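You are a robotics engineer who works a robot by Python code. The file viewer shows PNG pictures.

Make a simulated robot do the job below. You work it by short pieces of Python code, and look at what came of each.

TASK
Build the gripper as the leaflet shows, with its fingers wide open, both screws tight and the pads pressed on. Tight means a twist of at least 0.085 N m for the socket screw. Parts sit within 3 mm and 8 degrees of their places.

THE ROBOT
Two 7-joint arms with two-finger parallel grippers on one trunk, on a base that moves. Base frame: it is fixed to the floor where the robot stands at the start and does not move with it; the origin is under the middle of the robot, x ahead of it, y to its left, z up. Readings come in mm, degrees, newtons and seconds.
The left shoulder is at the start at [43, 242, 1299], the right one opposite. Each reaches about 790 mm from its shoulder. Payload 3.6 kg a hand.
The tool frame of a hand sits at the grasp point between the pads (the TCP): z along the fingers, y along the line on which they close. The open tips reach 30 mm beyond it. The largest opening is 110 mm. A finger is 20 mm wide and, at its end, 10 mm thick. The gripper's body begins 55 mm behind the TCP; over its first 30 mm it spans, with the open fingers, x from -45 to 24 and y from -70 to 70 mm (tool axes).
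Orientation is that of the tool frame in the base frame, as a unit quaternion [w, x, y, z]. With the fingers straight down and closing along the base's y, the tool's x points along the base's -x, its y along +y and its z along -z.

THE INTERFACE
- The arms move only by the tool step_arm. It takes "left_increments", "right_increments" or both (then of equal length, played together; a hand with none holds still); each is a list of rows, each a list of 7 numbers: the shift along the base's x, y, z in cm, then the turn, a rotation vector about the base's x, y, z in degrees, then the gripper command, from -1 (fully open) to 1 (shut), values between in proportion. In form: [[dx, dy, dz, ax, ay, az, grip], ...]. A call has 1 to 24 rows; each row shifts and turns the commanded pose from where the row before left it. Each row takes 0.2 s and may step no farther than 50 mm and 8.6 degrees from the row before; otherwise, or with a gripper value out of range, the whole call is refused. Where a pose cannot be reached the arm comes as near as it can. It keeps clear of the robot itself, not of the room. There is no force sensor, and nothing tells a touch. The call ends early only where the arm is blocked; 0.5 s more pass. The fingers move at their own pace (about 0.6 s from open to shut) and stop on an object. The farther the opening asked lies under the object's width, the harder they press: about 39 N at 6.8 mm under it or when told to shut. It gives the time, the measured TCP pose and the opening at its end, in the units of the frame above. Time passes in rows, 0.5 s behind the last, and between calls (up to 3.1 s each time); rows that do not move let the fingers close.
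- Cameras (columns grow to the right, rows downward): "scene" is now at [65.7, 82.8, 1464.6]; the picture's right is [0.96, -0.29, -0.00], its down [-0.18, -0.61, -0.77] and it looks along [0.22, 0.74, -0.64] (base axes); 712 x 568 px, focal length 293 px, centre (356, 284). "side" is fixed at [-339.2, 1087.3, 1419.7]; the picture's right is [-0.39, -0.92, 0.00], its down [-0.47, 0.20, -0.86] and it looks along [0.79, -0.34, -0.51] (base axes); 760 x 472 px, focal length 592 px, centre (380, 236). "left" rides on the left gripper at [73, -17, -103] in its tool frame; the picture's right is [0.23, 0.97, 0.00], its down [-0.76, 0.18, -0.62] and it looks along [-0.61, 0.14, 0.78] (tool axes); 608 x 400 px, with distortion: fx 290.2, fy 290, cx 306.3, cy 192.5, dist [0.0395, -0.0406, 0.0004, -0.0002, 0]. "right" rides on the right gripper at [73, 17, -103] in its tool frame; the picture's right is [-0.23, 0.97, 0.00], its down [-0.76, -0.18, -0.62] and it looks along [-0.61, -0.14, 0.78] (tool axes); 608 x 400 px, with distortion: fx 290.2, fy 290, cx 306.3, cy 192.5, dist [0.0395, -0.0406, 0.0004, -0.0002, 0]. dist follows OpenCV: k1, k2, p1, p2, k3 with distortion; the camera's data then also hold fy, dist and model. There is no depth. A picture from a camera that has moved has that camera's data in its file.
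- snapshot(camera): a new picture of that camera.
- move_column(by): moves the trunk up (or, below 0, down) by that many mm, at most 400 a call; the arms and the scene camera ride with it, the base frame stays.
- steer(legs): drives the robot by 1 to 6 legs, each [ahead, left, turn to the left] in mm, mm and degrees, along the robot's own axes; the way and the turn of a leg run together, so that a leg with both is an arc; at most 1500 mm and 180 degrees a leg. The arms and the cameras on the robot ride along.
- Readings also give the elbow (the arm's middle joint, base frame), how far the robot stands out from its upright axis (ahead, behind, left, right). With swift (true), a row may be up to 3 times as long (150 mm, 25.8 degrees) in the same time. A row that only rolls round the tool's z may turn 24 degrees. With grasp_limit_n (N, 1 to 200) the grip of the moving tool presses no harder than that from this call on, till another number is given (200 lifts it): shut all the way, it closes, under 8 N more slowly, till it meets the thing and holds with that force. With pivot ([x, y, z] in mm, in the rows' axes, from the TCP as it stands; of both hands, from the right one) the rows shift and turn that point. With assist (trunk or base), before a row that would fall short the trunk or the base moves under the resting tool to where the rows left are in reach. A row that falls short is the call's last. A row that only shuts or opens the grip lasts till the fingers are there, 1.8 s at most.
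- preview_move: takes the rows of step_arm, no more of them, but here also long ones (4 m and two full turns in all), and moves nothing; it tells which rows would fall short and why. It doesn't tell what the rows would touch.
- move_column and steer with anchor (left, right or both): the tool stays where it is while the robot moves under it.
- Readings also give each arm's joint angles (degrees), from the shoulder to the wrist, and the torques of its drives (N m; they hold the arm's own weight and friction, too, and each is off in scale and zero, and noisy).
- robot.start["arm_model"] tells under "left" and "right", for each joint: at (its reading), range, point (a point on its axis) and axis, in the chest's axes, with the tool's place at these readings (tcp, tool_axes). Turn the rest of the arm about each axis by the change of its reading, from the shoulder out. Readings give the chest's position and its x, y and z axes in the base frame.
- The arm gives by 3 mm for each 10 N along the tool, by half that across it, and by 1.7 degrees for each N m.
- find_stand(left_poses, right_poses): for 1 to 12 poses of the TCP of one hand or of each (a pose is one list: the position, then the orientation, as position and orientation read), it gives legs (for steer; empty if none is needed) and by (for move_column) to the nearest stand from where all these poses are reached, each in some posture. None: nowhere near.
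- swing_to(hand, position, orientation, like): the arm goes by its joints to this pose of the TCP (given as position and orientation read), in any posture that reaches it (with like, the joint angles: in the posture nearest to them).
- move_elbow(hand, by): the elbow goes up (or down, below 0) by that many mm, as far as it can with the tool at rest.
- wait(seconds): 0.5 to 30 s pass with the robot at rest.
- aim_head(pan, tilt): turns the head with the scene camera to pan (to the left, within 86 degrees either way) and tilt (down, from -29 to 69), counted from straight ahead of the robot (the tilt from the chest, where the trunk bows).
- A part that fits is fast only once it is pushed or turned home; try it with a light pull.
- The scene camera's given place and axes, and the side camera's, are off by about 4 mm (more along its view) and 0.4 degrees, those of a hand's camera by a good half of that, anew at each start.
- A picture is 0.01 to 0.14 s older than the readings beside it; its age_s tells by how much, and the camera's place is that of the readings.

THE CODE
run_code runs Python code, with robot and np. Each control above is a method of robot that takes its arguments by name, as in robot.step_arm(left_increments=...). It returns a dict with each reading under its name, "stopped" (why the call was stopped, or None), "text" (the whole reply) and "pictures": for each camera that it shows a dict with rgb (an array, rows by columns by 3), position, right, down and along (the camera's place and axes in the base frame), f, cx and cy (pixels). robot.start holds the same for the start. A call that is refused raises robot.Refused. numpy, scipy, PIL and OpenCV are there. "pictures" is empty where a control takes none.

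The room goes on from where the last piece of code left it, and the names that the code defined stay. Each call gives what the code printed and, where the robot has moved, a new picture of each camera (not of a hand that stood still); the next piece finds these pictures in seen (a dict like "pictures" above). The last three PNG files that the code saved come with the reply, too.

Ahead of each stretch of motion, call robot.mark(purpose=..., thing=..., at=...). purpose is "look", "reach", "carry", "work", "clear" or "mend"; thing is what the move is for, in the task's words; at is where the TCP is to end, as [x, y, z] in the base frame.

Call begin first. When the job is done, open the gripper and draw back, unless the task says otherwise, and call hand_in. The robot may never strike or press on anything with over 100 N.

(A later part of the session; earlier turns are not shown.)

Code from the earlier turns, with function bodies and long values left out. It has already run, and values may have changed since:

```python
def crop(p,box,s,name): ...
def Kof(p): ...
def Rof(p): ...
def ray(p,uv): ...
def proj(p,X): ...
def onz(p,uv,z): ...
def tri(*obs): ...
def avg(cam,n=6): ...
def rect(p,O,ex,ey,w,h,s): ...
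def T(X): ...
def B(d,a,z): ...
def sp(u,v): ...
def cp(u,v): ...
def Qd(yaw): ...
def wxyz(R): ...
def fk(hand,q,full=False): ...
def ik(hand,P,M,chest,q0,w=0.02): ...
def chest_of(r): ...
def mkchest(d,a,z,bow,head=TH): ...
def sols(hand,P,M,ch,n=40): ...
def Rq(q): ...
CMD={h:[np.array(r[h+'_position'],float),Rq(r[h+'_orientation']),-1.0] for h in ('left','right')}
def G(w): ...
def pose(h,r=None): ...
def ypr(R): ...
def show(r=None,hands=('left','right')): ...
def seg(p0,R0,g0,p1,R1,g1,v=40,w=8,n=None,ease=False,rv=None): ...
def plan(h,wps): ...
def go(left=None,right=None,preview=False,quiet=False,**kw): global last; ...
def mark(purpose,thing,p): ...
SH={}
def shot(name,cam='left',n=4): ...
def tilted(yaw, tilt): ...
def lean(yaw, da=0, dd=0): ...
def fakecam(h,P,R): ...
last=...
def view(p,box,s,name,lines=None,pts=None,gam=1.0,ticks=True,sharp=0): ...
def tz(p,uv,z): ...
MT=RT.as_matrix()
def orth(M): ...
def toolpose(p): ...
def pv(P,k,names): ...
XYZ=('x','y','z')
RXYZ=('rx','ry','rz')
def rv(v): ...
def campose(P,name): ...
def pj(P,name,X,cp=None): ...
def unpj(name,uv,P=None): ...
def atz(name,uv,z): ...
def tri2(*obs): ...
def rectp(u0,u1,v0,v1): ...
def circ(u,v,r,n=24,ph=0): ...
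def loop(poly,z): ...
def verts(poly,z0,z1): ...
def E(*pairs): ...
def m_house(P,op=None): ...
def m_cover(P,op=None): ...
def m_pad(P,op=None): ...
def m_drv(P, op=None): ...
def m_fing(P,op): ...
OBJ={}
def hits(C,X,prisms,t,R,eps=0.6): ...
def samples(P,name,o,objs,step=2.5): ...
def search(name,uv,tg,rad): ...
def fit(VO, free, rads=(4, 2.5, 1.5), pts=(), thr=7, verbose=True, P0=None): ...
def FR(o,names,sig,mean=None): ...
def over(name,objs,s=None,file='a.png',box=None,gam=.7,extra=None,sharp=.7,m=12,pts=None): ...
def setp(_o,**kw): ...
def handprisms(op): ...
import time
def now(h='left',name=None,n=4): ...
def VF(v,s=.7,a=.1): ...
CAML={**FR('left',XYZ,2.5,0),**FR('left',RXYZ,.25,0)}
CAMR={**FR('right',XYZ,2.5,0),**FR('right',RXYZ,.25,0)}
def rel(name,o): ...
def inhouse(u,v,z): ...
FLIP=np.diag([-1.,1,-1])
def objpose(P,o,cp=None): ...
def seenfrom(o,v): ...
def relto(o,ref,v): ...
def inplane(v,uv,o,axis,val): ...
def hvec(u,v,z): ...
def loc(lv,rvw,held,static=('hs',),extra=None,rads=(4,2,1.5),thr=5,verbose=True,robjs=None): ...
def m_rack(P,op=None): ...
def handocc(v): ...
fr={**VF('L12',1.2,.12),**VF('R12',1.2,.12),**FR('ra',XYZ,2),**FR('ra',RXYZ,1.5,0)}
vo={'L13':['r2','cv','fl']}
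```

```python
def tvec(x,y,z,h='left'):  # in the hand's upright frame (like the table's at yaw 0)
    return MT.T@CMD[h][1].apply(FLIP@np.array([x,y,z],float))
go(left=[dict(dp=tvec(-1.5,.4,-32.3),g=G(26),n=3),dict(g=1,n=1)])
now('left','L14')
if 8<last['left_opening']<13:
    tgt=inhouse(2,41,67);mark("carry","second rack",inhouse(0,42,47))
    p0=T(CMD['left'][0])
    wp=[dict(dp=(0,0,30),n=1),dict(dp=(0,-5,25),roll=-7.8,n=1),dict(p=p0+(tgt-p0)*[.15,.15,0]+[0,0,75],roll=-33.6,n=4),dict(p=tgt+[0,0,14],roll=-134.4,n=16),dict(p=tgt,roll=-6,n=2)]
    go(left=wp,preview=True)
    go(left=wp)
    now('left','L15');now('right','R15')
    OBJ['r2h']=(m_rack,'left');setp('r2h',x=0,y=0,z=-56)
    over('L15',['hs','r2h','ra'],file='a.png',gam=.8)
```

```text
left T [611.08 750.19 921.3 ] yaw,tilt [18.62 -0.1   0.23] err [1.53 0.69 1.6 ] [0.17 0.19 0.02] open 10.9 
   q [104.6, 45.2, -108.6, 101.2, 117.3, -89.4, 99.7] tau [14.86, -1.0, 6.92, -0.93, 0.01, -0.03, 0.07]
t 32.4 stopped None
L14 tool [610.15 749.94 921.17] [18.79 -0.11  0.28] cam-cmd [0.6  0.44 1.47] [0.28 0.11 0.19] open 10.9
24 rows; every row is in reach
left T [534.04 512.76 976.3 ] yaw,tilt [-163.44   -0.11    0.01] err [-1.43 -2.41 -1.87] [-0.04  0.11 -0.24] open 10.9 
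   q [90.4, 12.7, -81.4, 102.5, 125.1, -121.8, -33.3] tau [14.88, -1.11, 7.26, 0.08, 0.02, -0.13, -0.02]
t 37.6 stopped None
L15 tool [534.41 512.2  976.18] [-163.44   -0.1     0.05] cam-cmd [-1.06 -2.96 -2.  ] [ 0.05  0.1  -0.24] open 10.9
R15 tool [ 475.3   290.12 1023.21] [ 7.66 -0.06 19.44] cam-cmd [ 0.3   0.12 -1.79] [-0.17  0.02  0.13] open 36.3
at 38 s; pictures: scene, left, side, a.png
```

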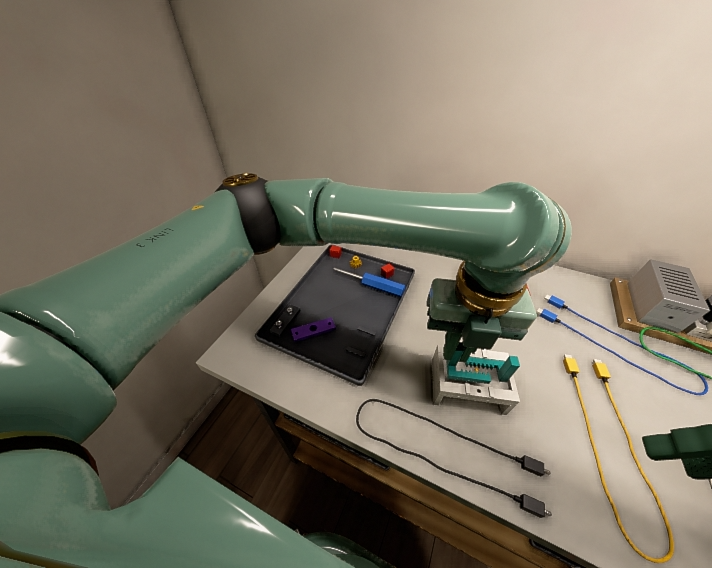

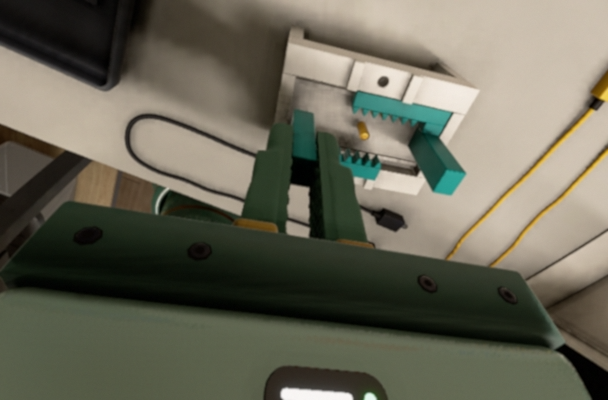

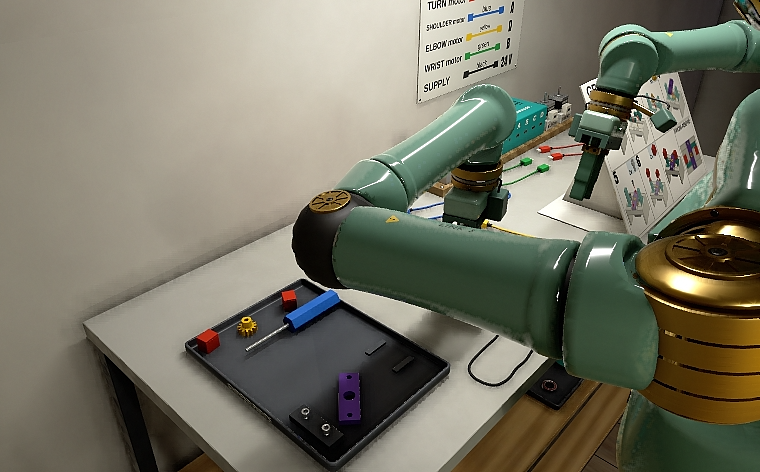

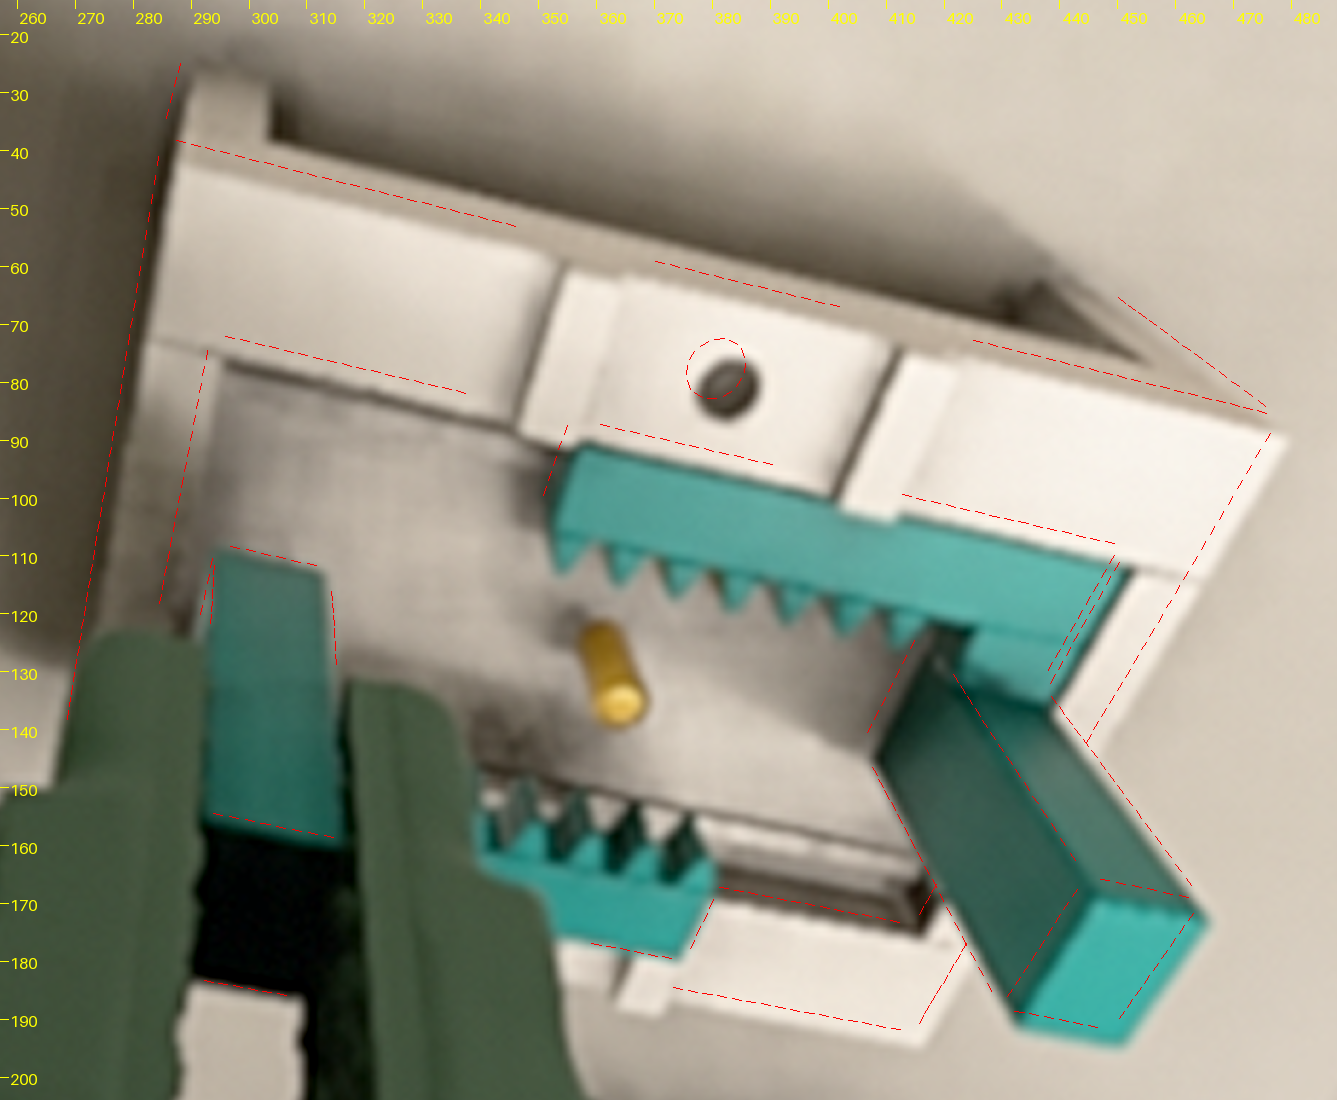

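```python
def m_house(P,op=None):
    U,V,u,v,dep,hu,hr,l0,l1,lh,Ht,pr_,ph=pv(P,'house',('U','V','u','v','dep','hu','hr','l0','l1','lh','H','pr','ph'))
    e=[E([[-U,-V,0],[U,-V,0]],[[-U,V,0],[U,V,0]])]
    for s in(1,-1):
        for t in (1,-1):
            e.append(E([[s*U,t*(l1+2),0],[s*U,t*V,0]],[[s*u,t*(l1+2),0],[s*u,t*v,0]],[[s*U,t*V,0],[s*U,t*V,-Ht+6]]))
        e.append(E([[s*U,-l0+3,0],[s*U,l0-3,0]],[[s*u,-l0+3,0],[s*u,l0-3,0]],[[-u,s*v,0],[u,s*v,0]]))
        e.append(loop(circ(s*hu,0,hr,12),0))
    pr=[(rectp(-U,-u,-V,V),-Ht,0),(rectp(u,U,-V,V),-Ht,0),(rectp(-u,u,v,V),-Ht,0),(rectp(-u,u,-V,-v),-Ht,0),(circ(0,0,pr_,8),-dep,ph)]
    pr+=[(rectp(*sorted((s*u,s*U)),*sorted((t*l0,t*l1))),0,lh) for s in(1,-1) for t in(1,-1)]
    return np.concatenate(e),pr
OBJ['hs']=(m_house,None);setp('house',pr=3,ph=4,lh=4)
setp('L15',x=1.5,y=1.6)
fit({'L15':['hs','ra','r2h']},{**VF('L15',2,.15),**FR('r2h',XYZ,1.5),**FR('r2h',RXYZ,.4,0)},thr=5)
VO={'L3':['r1','r2','cv','p1','p2','fl'],'L4':['r1','r2','cv'],'R2':['hs','fr','cv'],'R3':['hs','fr','r1','r2'],'L5':['r2','cv','r1h'],'L6':['hs','r1h'],
    'L12':['hs','ra'],'R12':['hs','ra',handocc('L12')],'L13':['r2','cv','p1'],'L14':['r2h','cv','p1'],'L15':['hs','ra','r2h'],'R15':['hs','ra',seenfrom('r2h','L15'),handocc('L15')],'L11':['hs','r1h']}
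free={**CAML,**CAMR,'fing.w':(.3,10),'fing.zt':(.3,30),'fing.o':(1,0)}
for o in('hs','r1','r2','cv','p1','p2'): free.update(FR(o,'x y z rz',5))
free.update({**FR('house','U V u v hu hr',2),**FR('rack','pu pw H ub L hb',3),**FR('cover','U V hu hr R',2),**FR('pad','U V',2)})
free.update({**FR('ra','x y z',1),**FR('ra','rz',.5,0),**FR('r1h',XYZ,2),**FR('r2h',XYZ,2),**FR('r1h',RXYZ,.3,0),**FR('r2h',RXYZ,.3,0)});setp('ra',rx=0,ry=0)
for v in VO: free.update(VF(v,.8,.08))
t0=time.time();fit(VO,free,rads=(2.5,1.5),thr=5);print(time.time()-t0)
print(relto('r2h','hs','L15'),relto('r1h','hs','L11'))
over('L15',VO['L15'],file='a.png',gam=.8)
over('R15',VO['R15'],file='b.png',gam=.8)
```

```text
L15/hs:238:0.22 L15/ra:100:0.72 L15/r2h:43:0.13
  L15 x=1.02(0.11) y=2.03(0.11) z=-0.87(0.16) rx=-0.06(0.10) ry=0.08(0.08) rz=-0.02(0.05)
  r2h x=0.08(0.27) y=-0.50(0.16) z=-55.59(0.51) rx=0.05(0.31) ry=0.17(0.19) rz=0.10(0.21)
L3/r1:66:0.18 L3/r2:60:0.22 L3/cv:144:0.08 L3/p1:27:0.24 L3/p2:20:0.21 L3/fl:66:0.14 L4/r1:87:0.46 L4/r2:84:0.26 L4/cv:196:0.09 R2/hs:187:0.19 R2/fr:66:0.08 R2/cv:116:0.16 R3/hs:229:0.19 R3/fr:36:0.15 R3/r1:54:0.26 R3/r2:51:0.49 L5/r2:107:0.26 L5/cv:158:0.06 L5/r1h:31:0.24 L6/hs:270:0.12 L6/r1h:42:0.42 L12/hs:270:0.14 L12/ra:58:0.43 R12/hs:220:0.14 R12/ra:56:0.35 L13/r2:87:0.39 L13/cv:60:0.11 L13/p1:46:0.12 L14/r2h:39:0.41 L14/cv:108:0.10 L14/p1:6:0.20 L15/hs:239:0.20 L15/ra:98:0.25 L15/r2h:44:0.27 R15/hs:191:0.21 R15/ra:58:0.31 R15/r2h_L15:57:0.11 L11/hs:278:0.14 L11/r1h:35:1.03
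  left x=0.55(0.31) y=2.37(0.23) z=-0.62(0.41) rx=0.16(0.07) ry=-0.25(0.08) rz=-0.15(0.06)
  right x=5.19(0.32) y=2.18(0.18) z=-0.76(0.40) rx=-0.03(0.07) ry=0.10(0.07) rz=0.00(0.05)
  fing w=9.96(0.25) zt=30.03(0.29) o=0.94(0.09)
  hs x=544.74(0.34) y=474.91(0.27) z=911.53(0.52) rz=16.86(0.07)
  r1 x=603.27(0.41) y=651.13(0.34) z=864.46(0.63) rz=7.40(0.28)
  r2 x=610.75(0.45) y=749.53(0.45) z=864.27(0.65) rz=18.62(0.24)
  cv x=530.78(0.41) y=760.62(0.46) z=870.72(0.63) rz=-44.11(0.09)
  p1 x=733.39(1.28) y=688.35(0.42) z=884.73(1.29) rz=-29.67(0.62)
  p2 x=743.65(2.65) y=824.94(2.08) z=885.16(2.84) rz=100.01(2.72)
  house U=39.79(0.07) V=55.86(0.10) u=24.46(0.05) v=48.30(0.09) hu=31.98(0.08) hr=3.04(0.05)
  rack pu=7.57(0.04) pw=5.70(0.04) H=50.95(0.27) ub=24.69(0.15) L=54.06(0.17) hb=8.63(0.30)
  cover U=39.96(0.11) V=12.99(0.04) hu=31.99(0.10) hr=3.36(0.04) R=7.49(0.04)
  pad U=11.53(0.13) V=9.48(0.11)
  ra x=0.12(0.07) y=-41.79(0.10) z=-9.62(0.25) rz=-0.06(0.27)
  r1h x=0.99(0.40) y=0.04(0.16) z=-56.60(0.72) rx=-0.16(0.26) ry=0.20(0.20) rz=0.11(0.21)
  r2h x=-0.29(0.31) y=-0.45(0.13) z=-55.44(0.53) rx=-0.08(0.21) ry=-0.02(0.18) rz=0.22(0.19)
  L3 x=-1.11(0.36) y=0.31(0.37) z=-0.15(0.43) rx=-0.00(0.07) ry=0.02(0.07) rz=0.01(0.06)
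  L4 x=0.35(0.33) y=-0.28(0.33) z=-0.33(0.37) rx=0.02(0.07) ry=0.03(0.07) rz=-0.02(0.06)
  R2 x=-0.02(0.38) y=-1.11(0.44) z=1.03(0.43) rx=-0.06(0.06) ry=-0.02(0.07) rz=-0.02(0.06)
  R3 x=-0.81(0.42) y=-0.08(0.42) z=-0.57(0.46) rx=-0.00(0.06) ry=0.05(0.07) rz=0.03(0.06)
  L5 x=0.20(0.33) y=-0.14(0.35) z=-0.31(0.39) rx=-0.00(0.07) ry=-0.01(0.07) rz=0.00(0.06)
  L6 x=0.28(0.28) y=0.15(0.28) z=0.33(0.32) rx=0.01(0.08) ry=-0.01(0.07) rz=0.01(0.05)
  L12 x=0.51(0.29) y=-0.86(0.29) z=0.65(0.31) rx=0.02(0.07) ry=-0.00(0.07) rz=0.00(0.05)
  R12 x=-0.28(0.42) y=0.19(0.42) z=0.38(0.45) rx=0.03(0.06) ry=-0.02(0.07) rz=-0.01(0.06)
  L13 x=-0.81(0.35) y=-0.18(0.39) z=-0.60(0.43) rx=-0.01(0.07) ry=0.04(0.07) rz=0.01(0.06)
  L14 x=0.90(0.35) y=-0.50(0.39) z=-0.05(0.51) rx=-0.01(0.08) ry=-0.01(0.08) rz=0.01(0.06)
  L15 x=0.13(0.53) y=1.47(0.36) z=-0.74(0.31) rx=0.01(0.07) ry=0.01(0.07) rz=-0.00(0.05)
  R15 x=-0.10(0.42) y=0.38(0.42) z=0.23(0.45) rx=0.01(0.07) ry=-0.02(0.07) rz=-0.00(0.06)
  L11 x=0.79(0.28) y=0.69(0.28) z=0.10(0.32) rx=-0.00(0.07) ry=-0.04(0.07) rz=-0.02(0.05)
28.28223443031311
(array([ 1.68, 40.59,  8.47]), array([  0.16,  -0.27, 179.92])) (array([  0.01, -41.64,  -9.34]), array([-0.28,  0.15, -0.02]))
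at 38 s; pictures: a.png, b.png
```

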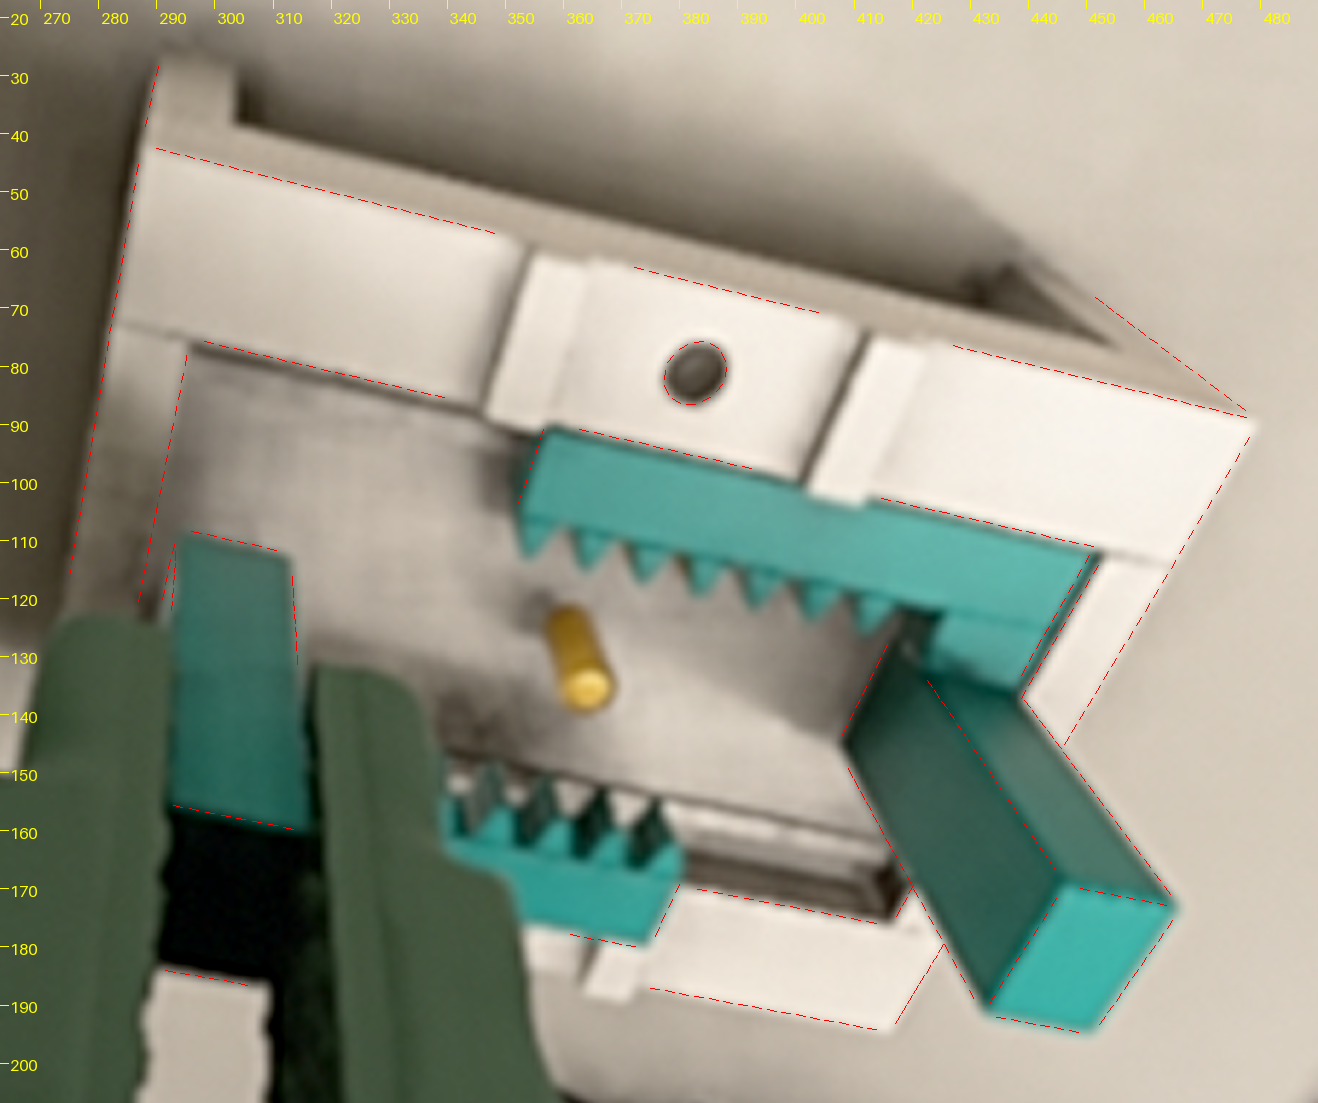

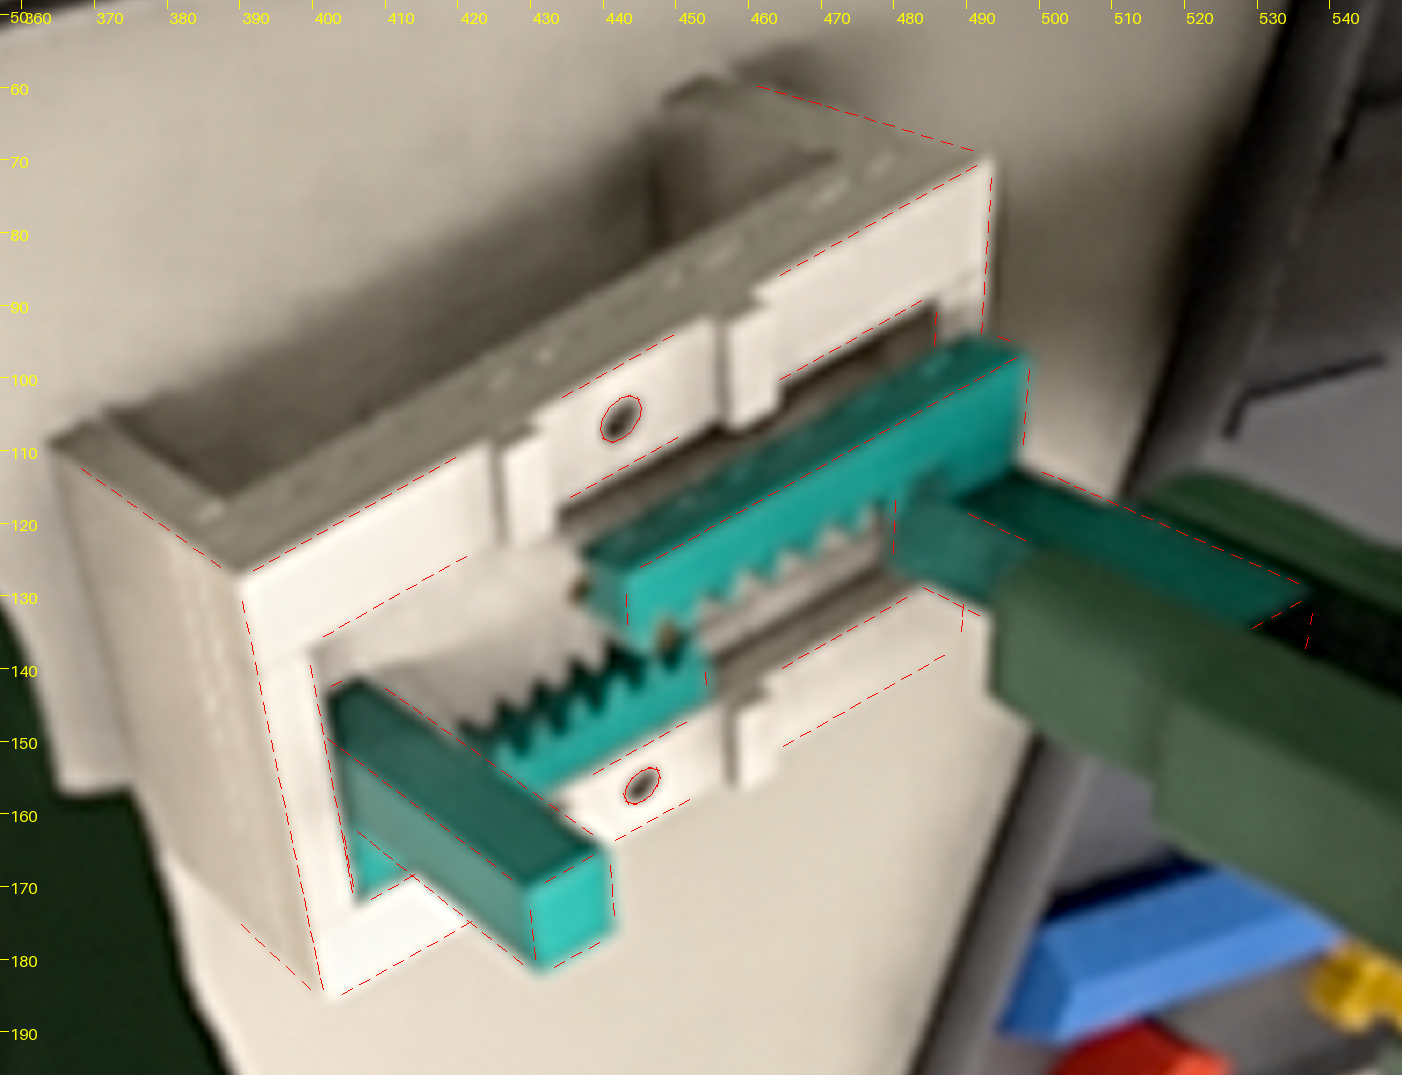

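```python
go(left=[dict(dp=hvec(-.3,-.1,-4),n=1),dict(dp=hvec(0,0,-9),n=3)])
now('left','L16');now('right','R16')
vo=loc('L16','R16','r2h',static=('hs','ra'));print(relto('r2h','hs','L16'))
print('teeth',inplane('L15',[(353.8,112.3),(363.7,114.7),(373.5,117),(383,119.2),(392.7,121.3),(402.3,123.5),(411.5,125.7)],'hs',2,-1))
print('roots',inplane('L15',[(360.3,108),(370.3,110.5),(380,112.7),(390,115),(399.5,117),(409,119.3)],'hs',2,-1))
over('L16',vo['L16'],file='a.png',gam=.8)
```

```text
left T [533.43 515.78 965.  ] yaw,tilt [-163.34   -0.11    0.01] err [-1.79  0.79 -0.17] [-0.04  0.11 -0.14] open 10.9 
   q [88.9, 12.9, -81.8, 102.7, 123.1, -121.2, -33.7] tau [14.5, -1.06, 7.04, 0.77, -0.06, -0.01, 0.09]
t 38.6 stopped None
L16 tool [534.3  515.03 964.  ] [-163.28   -0.08    0.14] cam-cmd [-0.91  0.04 -1.17] [ 0.14  0.08 -0.08] open 10.9
R16 tool [ 475.22  290.15 1023.32] [ 7.65 -0.06 19.44] cam-cmd [ 0.22  0.15 -1.68] [-0.17  0.01  0.12] open 36.3
L16/r2h:41:0.32 L16/hs:251:0.21 L16/ra:106:0.19 R16/hs:191:0.22 R16/ra:55:0.33 R16/r2h_L16:57:0.20
  L16 x=-0.84(0.07) y=-0.52(0.08) z=-0.07(0.10) rx=-0.05(0.07) ry=-0.02(0.06) rz=-0.09(0.04)
  R16 x=-0.14(0.36) y=0.40(0.24) z=0.22(0.44) rx=0.01(0.08) ry=-0.01(0.08) rz=-0.01(0.07)
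(array([ 0.95, 41.72, -3.04]), array([  0.08,  -0.29, 179.99]))
teeth [[ 10.71   9.63  -1.  ]
 [ 10.57   3.25  -1.  ]
 [ 10.47  -3.12  -1.  ]
 [ 10.39  -9.34  -1.  ]
 [ 10.39 -15.71  -1.  ]
 [ 10.32 -22.12  -1.  ]
 [ 10.19 -28.33  -1.  ]]
roots [[ 14.13   6.7   -1.  ]
 [ 13.96   0.29  -1.  ]
 [ 13.93  -5.94  -1.  ]
 [ 13.87 -12.44  -1.  ]
 [ 13.92 -18.62  -1.  ]
 [ 13.79 -24.94  -1.  ]]
at 39 s; pictures: scene, left, side, a.png
```

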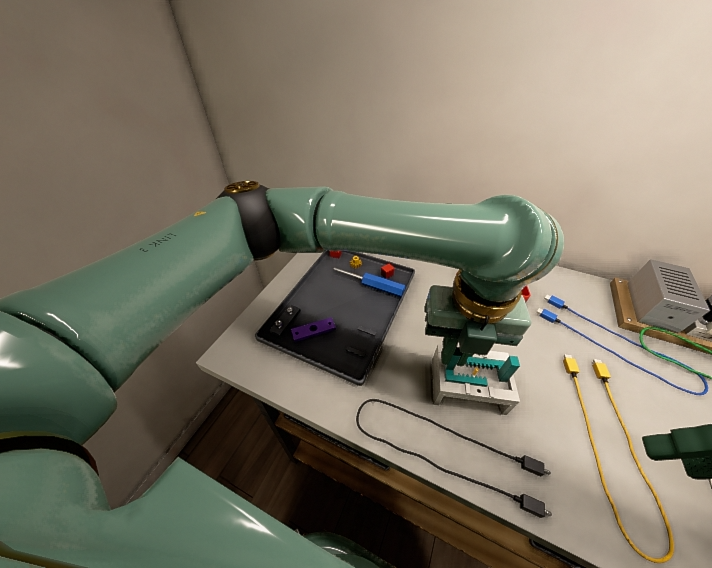

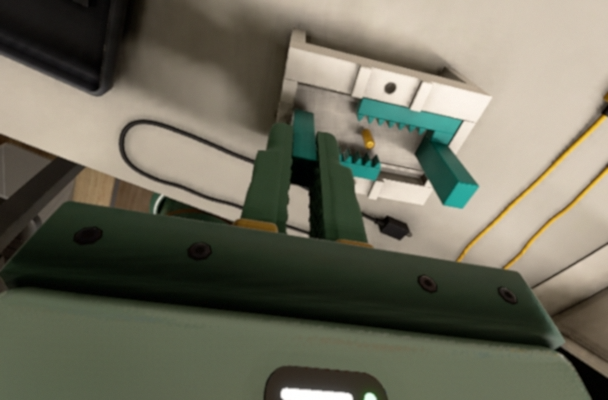

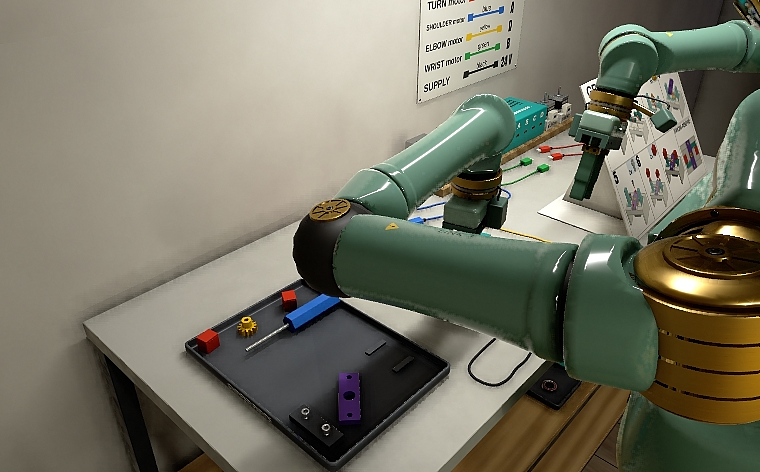

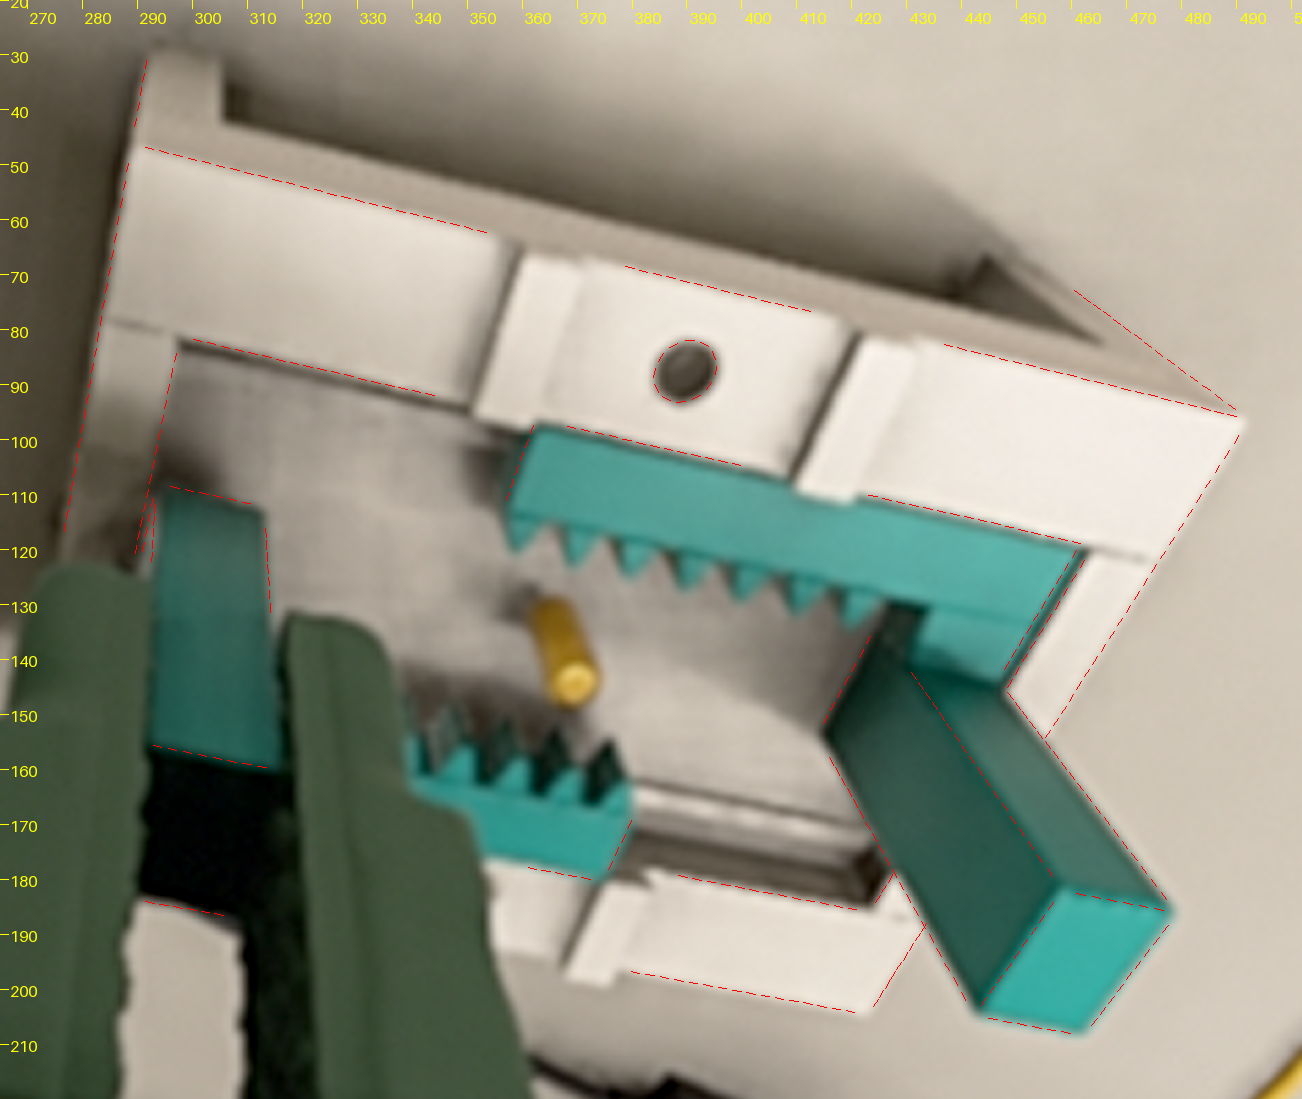

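```python
go(left=[dict(dp=hvec(-1.0,.1,-1.5),n=1),dict(dp=hvec(0,0,-5.7),n=3)])
now('left','L17');now('right','R17')
vo=loc('L17','R17','r2h',static=('hs','ra'));print(relto('r2h','hs','L17'))
over('L17',vo['L17'],file='a.png',gam=.8)
```

```text
left T [532.8  513.42 959.8 ] yaw,tilt [-163.34   -0.12   -0.11] err [-1.42 -1.37  1.83] [-0.15  0.07 -0.14] open 10.9 
   q [87.8, 12.9, -81.9, 102.6, 121.8, -120.8, -34.2] tau [12.06, -1.01, 5.84, 0.11, -0.03, 0.08, 0.0]
t 39.7 stopped None
L17 tool [533.98 513.67 959.01] [-163.33   -0.09   -0.17] cam-cmd [-0.25 -1.12  1.03] [-0.17  0.09 -0.13] open 10.9
R17 tool [ 473.84  289.55 1024.08] [ 7.68  0.03 19.48] cam-cmd [-1.16 -0.45 -0.92] [-0.12 -0.09  0.15] open 36.3
L17/r2h:44:0.46 L17/hs:261:0.20 L17/ra:111:0.23 R17/hs:196:0.17 R17/ra:54:0.30 R17/r2h_L17:51:0.25
  L17 x=-0.77(0.06) y=0.59(0.07) z=-1.14(0.10) rx=0.09(0.07) ry=-0.04(0.06) rz=-0.05(0.04)
  R17 x=0.62(0.36) y=1.06(0.23) z=-0.21(0.44) rx=-0.03(0.08) ry=-0.00(0.08) rz=-0.03(0.07)
(array([ 0.6 , 41.39, -9.1 ]), array([  0.14,  -0.02, 179.98]))
at 40 s; pictures: scene, left, side, a.png
```

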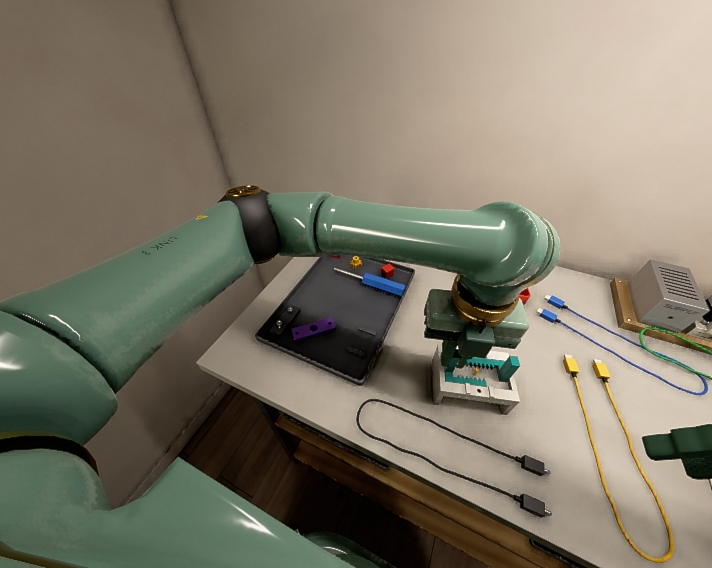

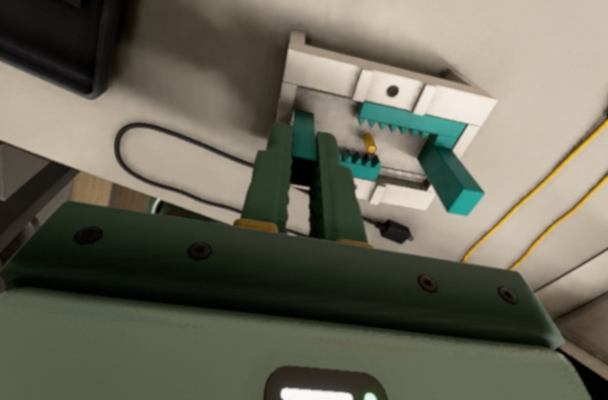

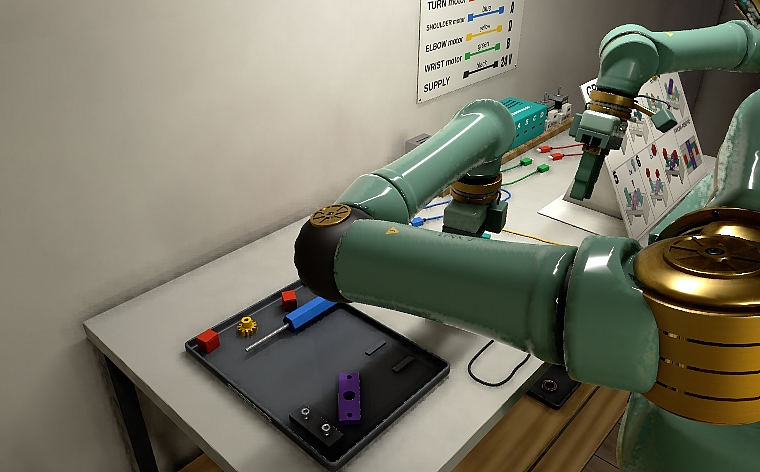

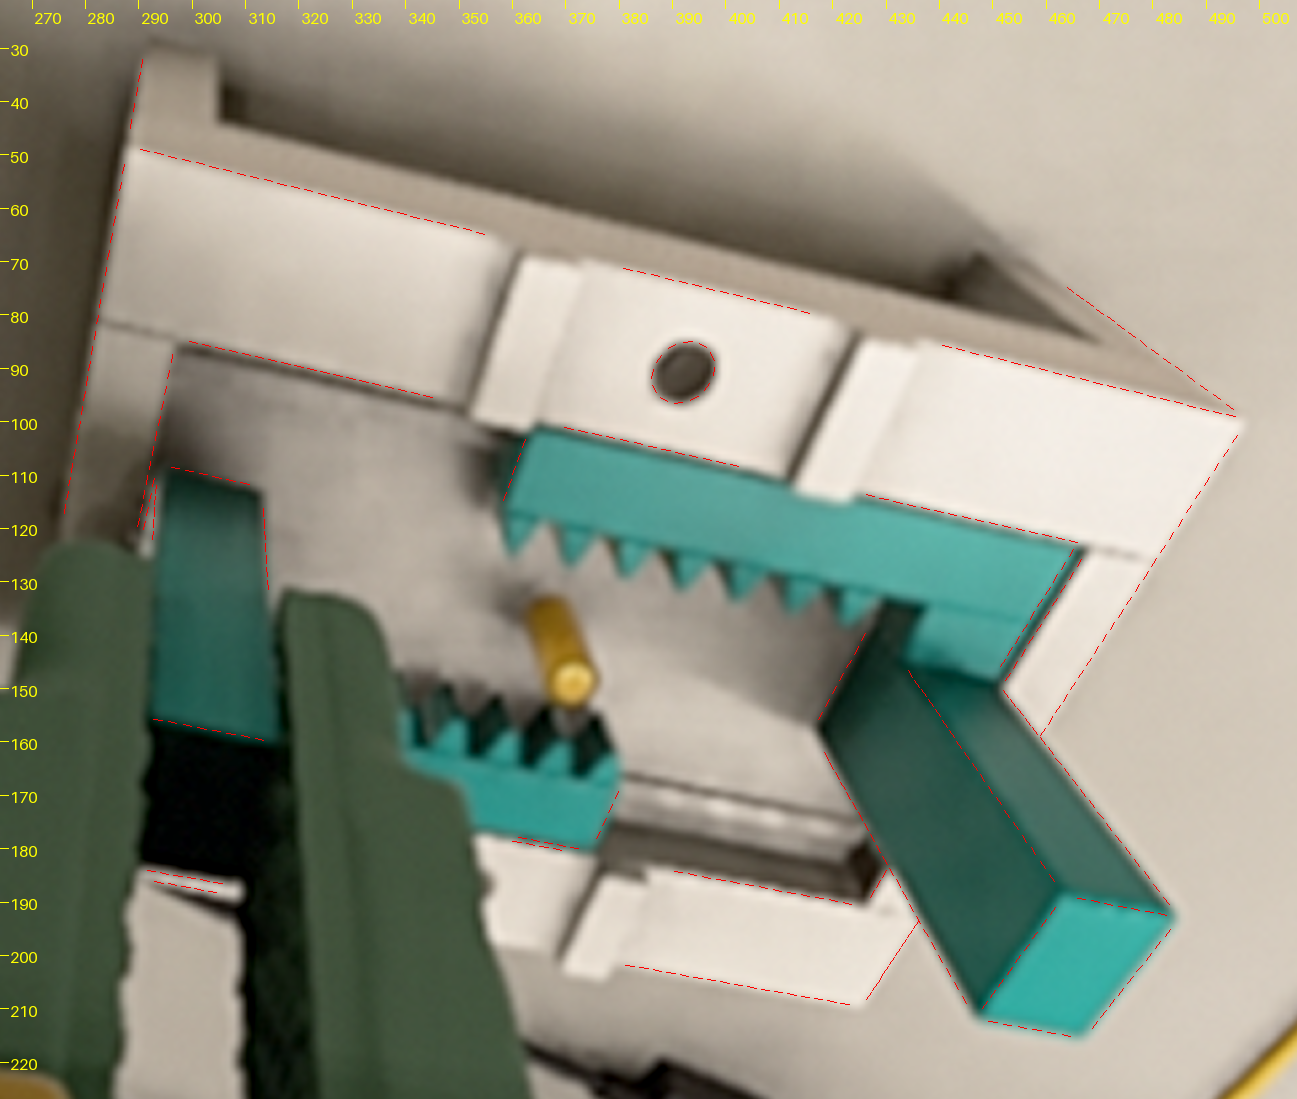

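```python
mark("clear","second rack",inhouse(0,30,105))
go(left=[dict(dp=(0,0,.8),g=G(28),n=2),dict(dp=(0,0,32),g=G(34),n=1),dict(dp=hvec(14,4,22),g=G(40),n=1)])
now('left','L18');now('right','R18')
OBJ['rb']=(m_rack,'hs');setp('rb',x=0.3,y=41.4,z=-9.5,rz=180)
fr={**VF('L18',1.2,.12),**VF('R18',1.2,.12),**FR('rb',XYZ,2),**FR('rb','rx ry',1.5,0),'rb.rz':(1,180)}
vo={'L18':['hs','ra','rb'],'R18':['hs','ra','rb',handocc('L18')]}
fit(vo,fr,thr=4)
over('L18',vo['L18'],file='a.png',gam=.8)
over('R18',vo['R18'],file='b.png',gam=.8)
print(tri2(('L3',(340.9,224.8)),('R3',(552,184.3))),atz('L3',(340.9,224.8),886))
view(SH['L3'],(320,195,360,240),22,'c.png',sharp=1.5,gam=.8)
```

```text
left T [ 543.65  520.93 1010.5 ] yaw,tilt [-163.44   -0.36   -0.21] err [-2.81 -1.75 -2.27] [-0.34  0.24 -0.24] open 39.9 
   q [94.8, 13.7, -79.8, 101.2, 131.1, -123.9, -33.6] tau [14.87, -0.02, 6.92, -0.21, 0.02, -0.04, 0.06]
t 41.1 stopped None
L18 tool [ 544.69  521.07 1010.8 ] [-163.32   -0.37   -0.13] cam-cmd [-1.77 -1.61 -1.97] [-0.13  0.37 -0.12] open 39.9
R18 tool [ 476.23  288.85 1025.08] [ 7.61  0.08 19.42] cam-cmd [ 1.23 -1.15  0.08] [-0.18 -0.12  0.08] open 36.3
L18/hs:249:0.22 L18/ra:73:0.25 L18/rb:75:0.50 R18/hs:197:0.17 R18/ra:55:0.28 R18/rb:62:0.34
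  L18 x=-0.44(0.16) y=0.32(0.16) z=-0.51(0.16) rx=-0.05(0.09) ry=-0.04(0.08) rz=-0.15(0.05)
  R18 x=-1.16(0.36) y=1.77(0.23) z=-1.48(0.44) rx=-0.02(0.08) ry=0.07(0.08) rz=0.02(0.07)
  rb x=0.45(0.21) y=41.21(0.16) z=-9.62(0.20) rx=0.11(0.25) ry=-0.32(0.31) rz=178.98(0.51)
(array([732.33, 767.44, 882.14]), [[0.7, -1.4], [0.1, 1.0]]) [731.17 765.69 886.  ]
at 41 s; pictures: scene, left, side, a.png, b.png, c.png
```

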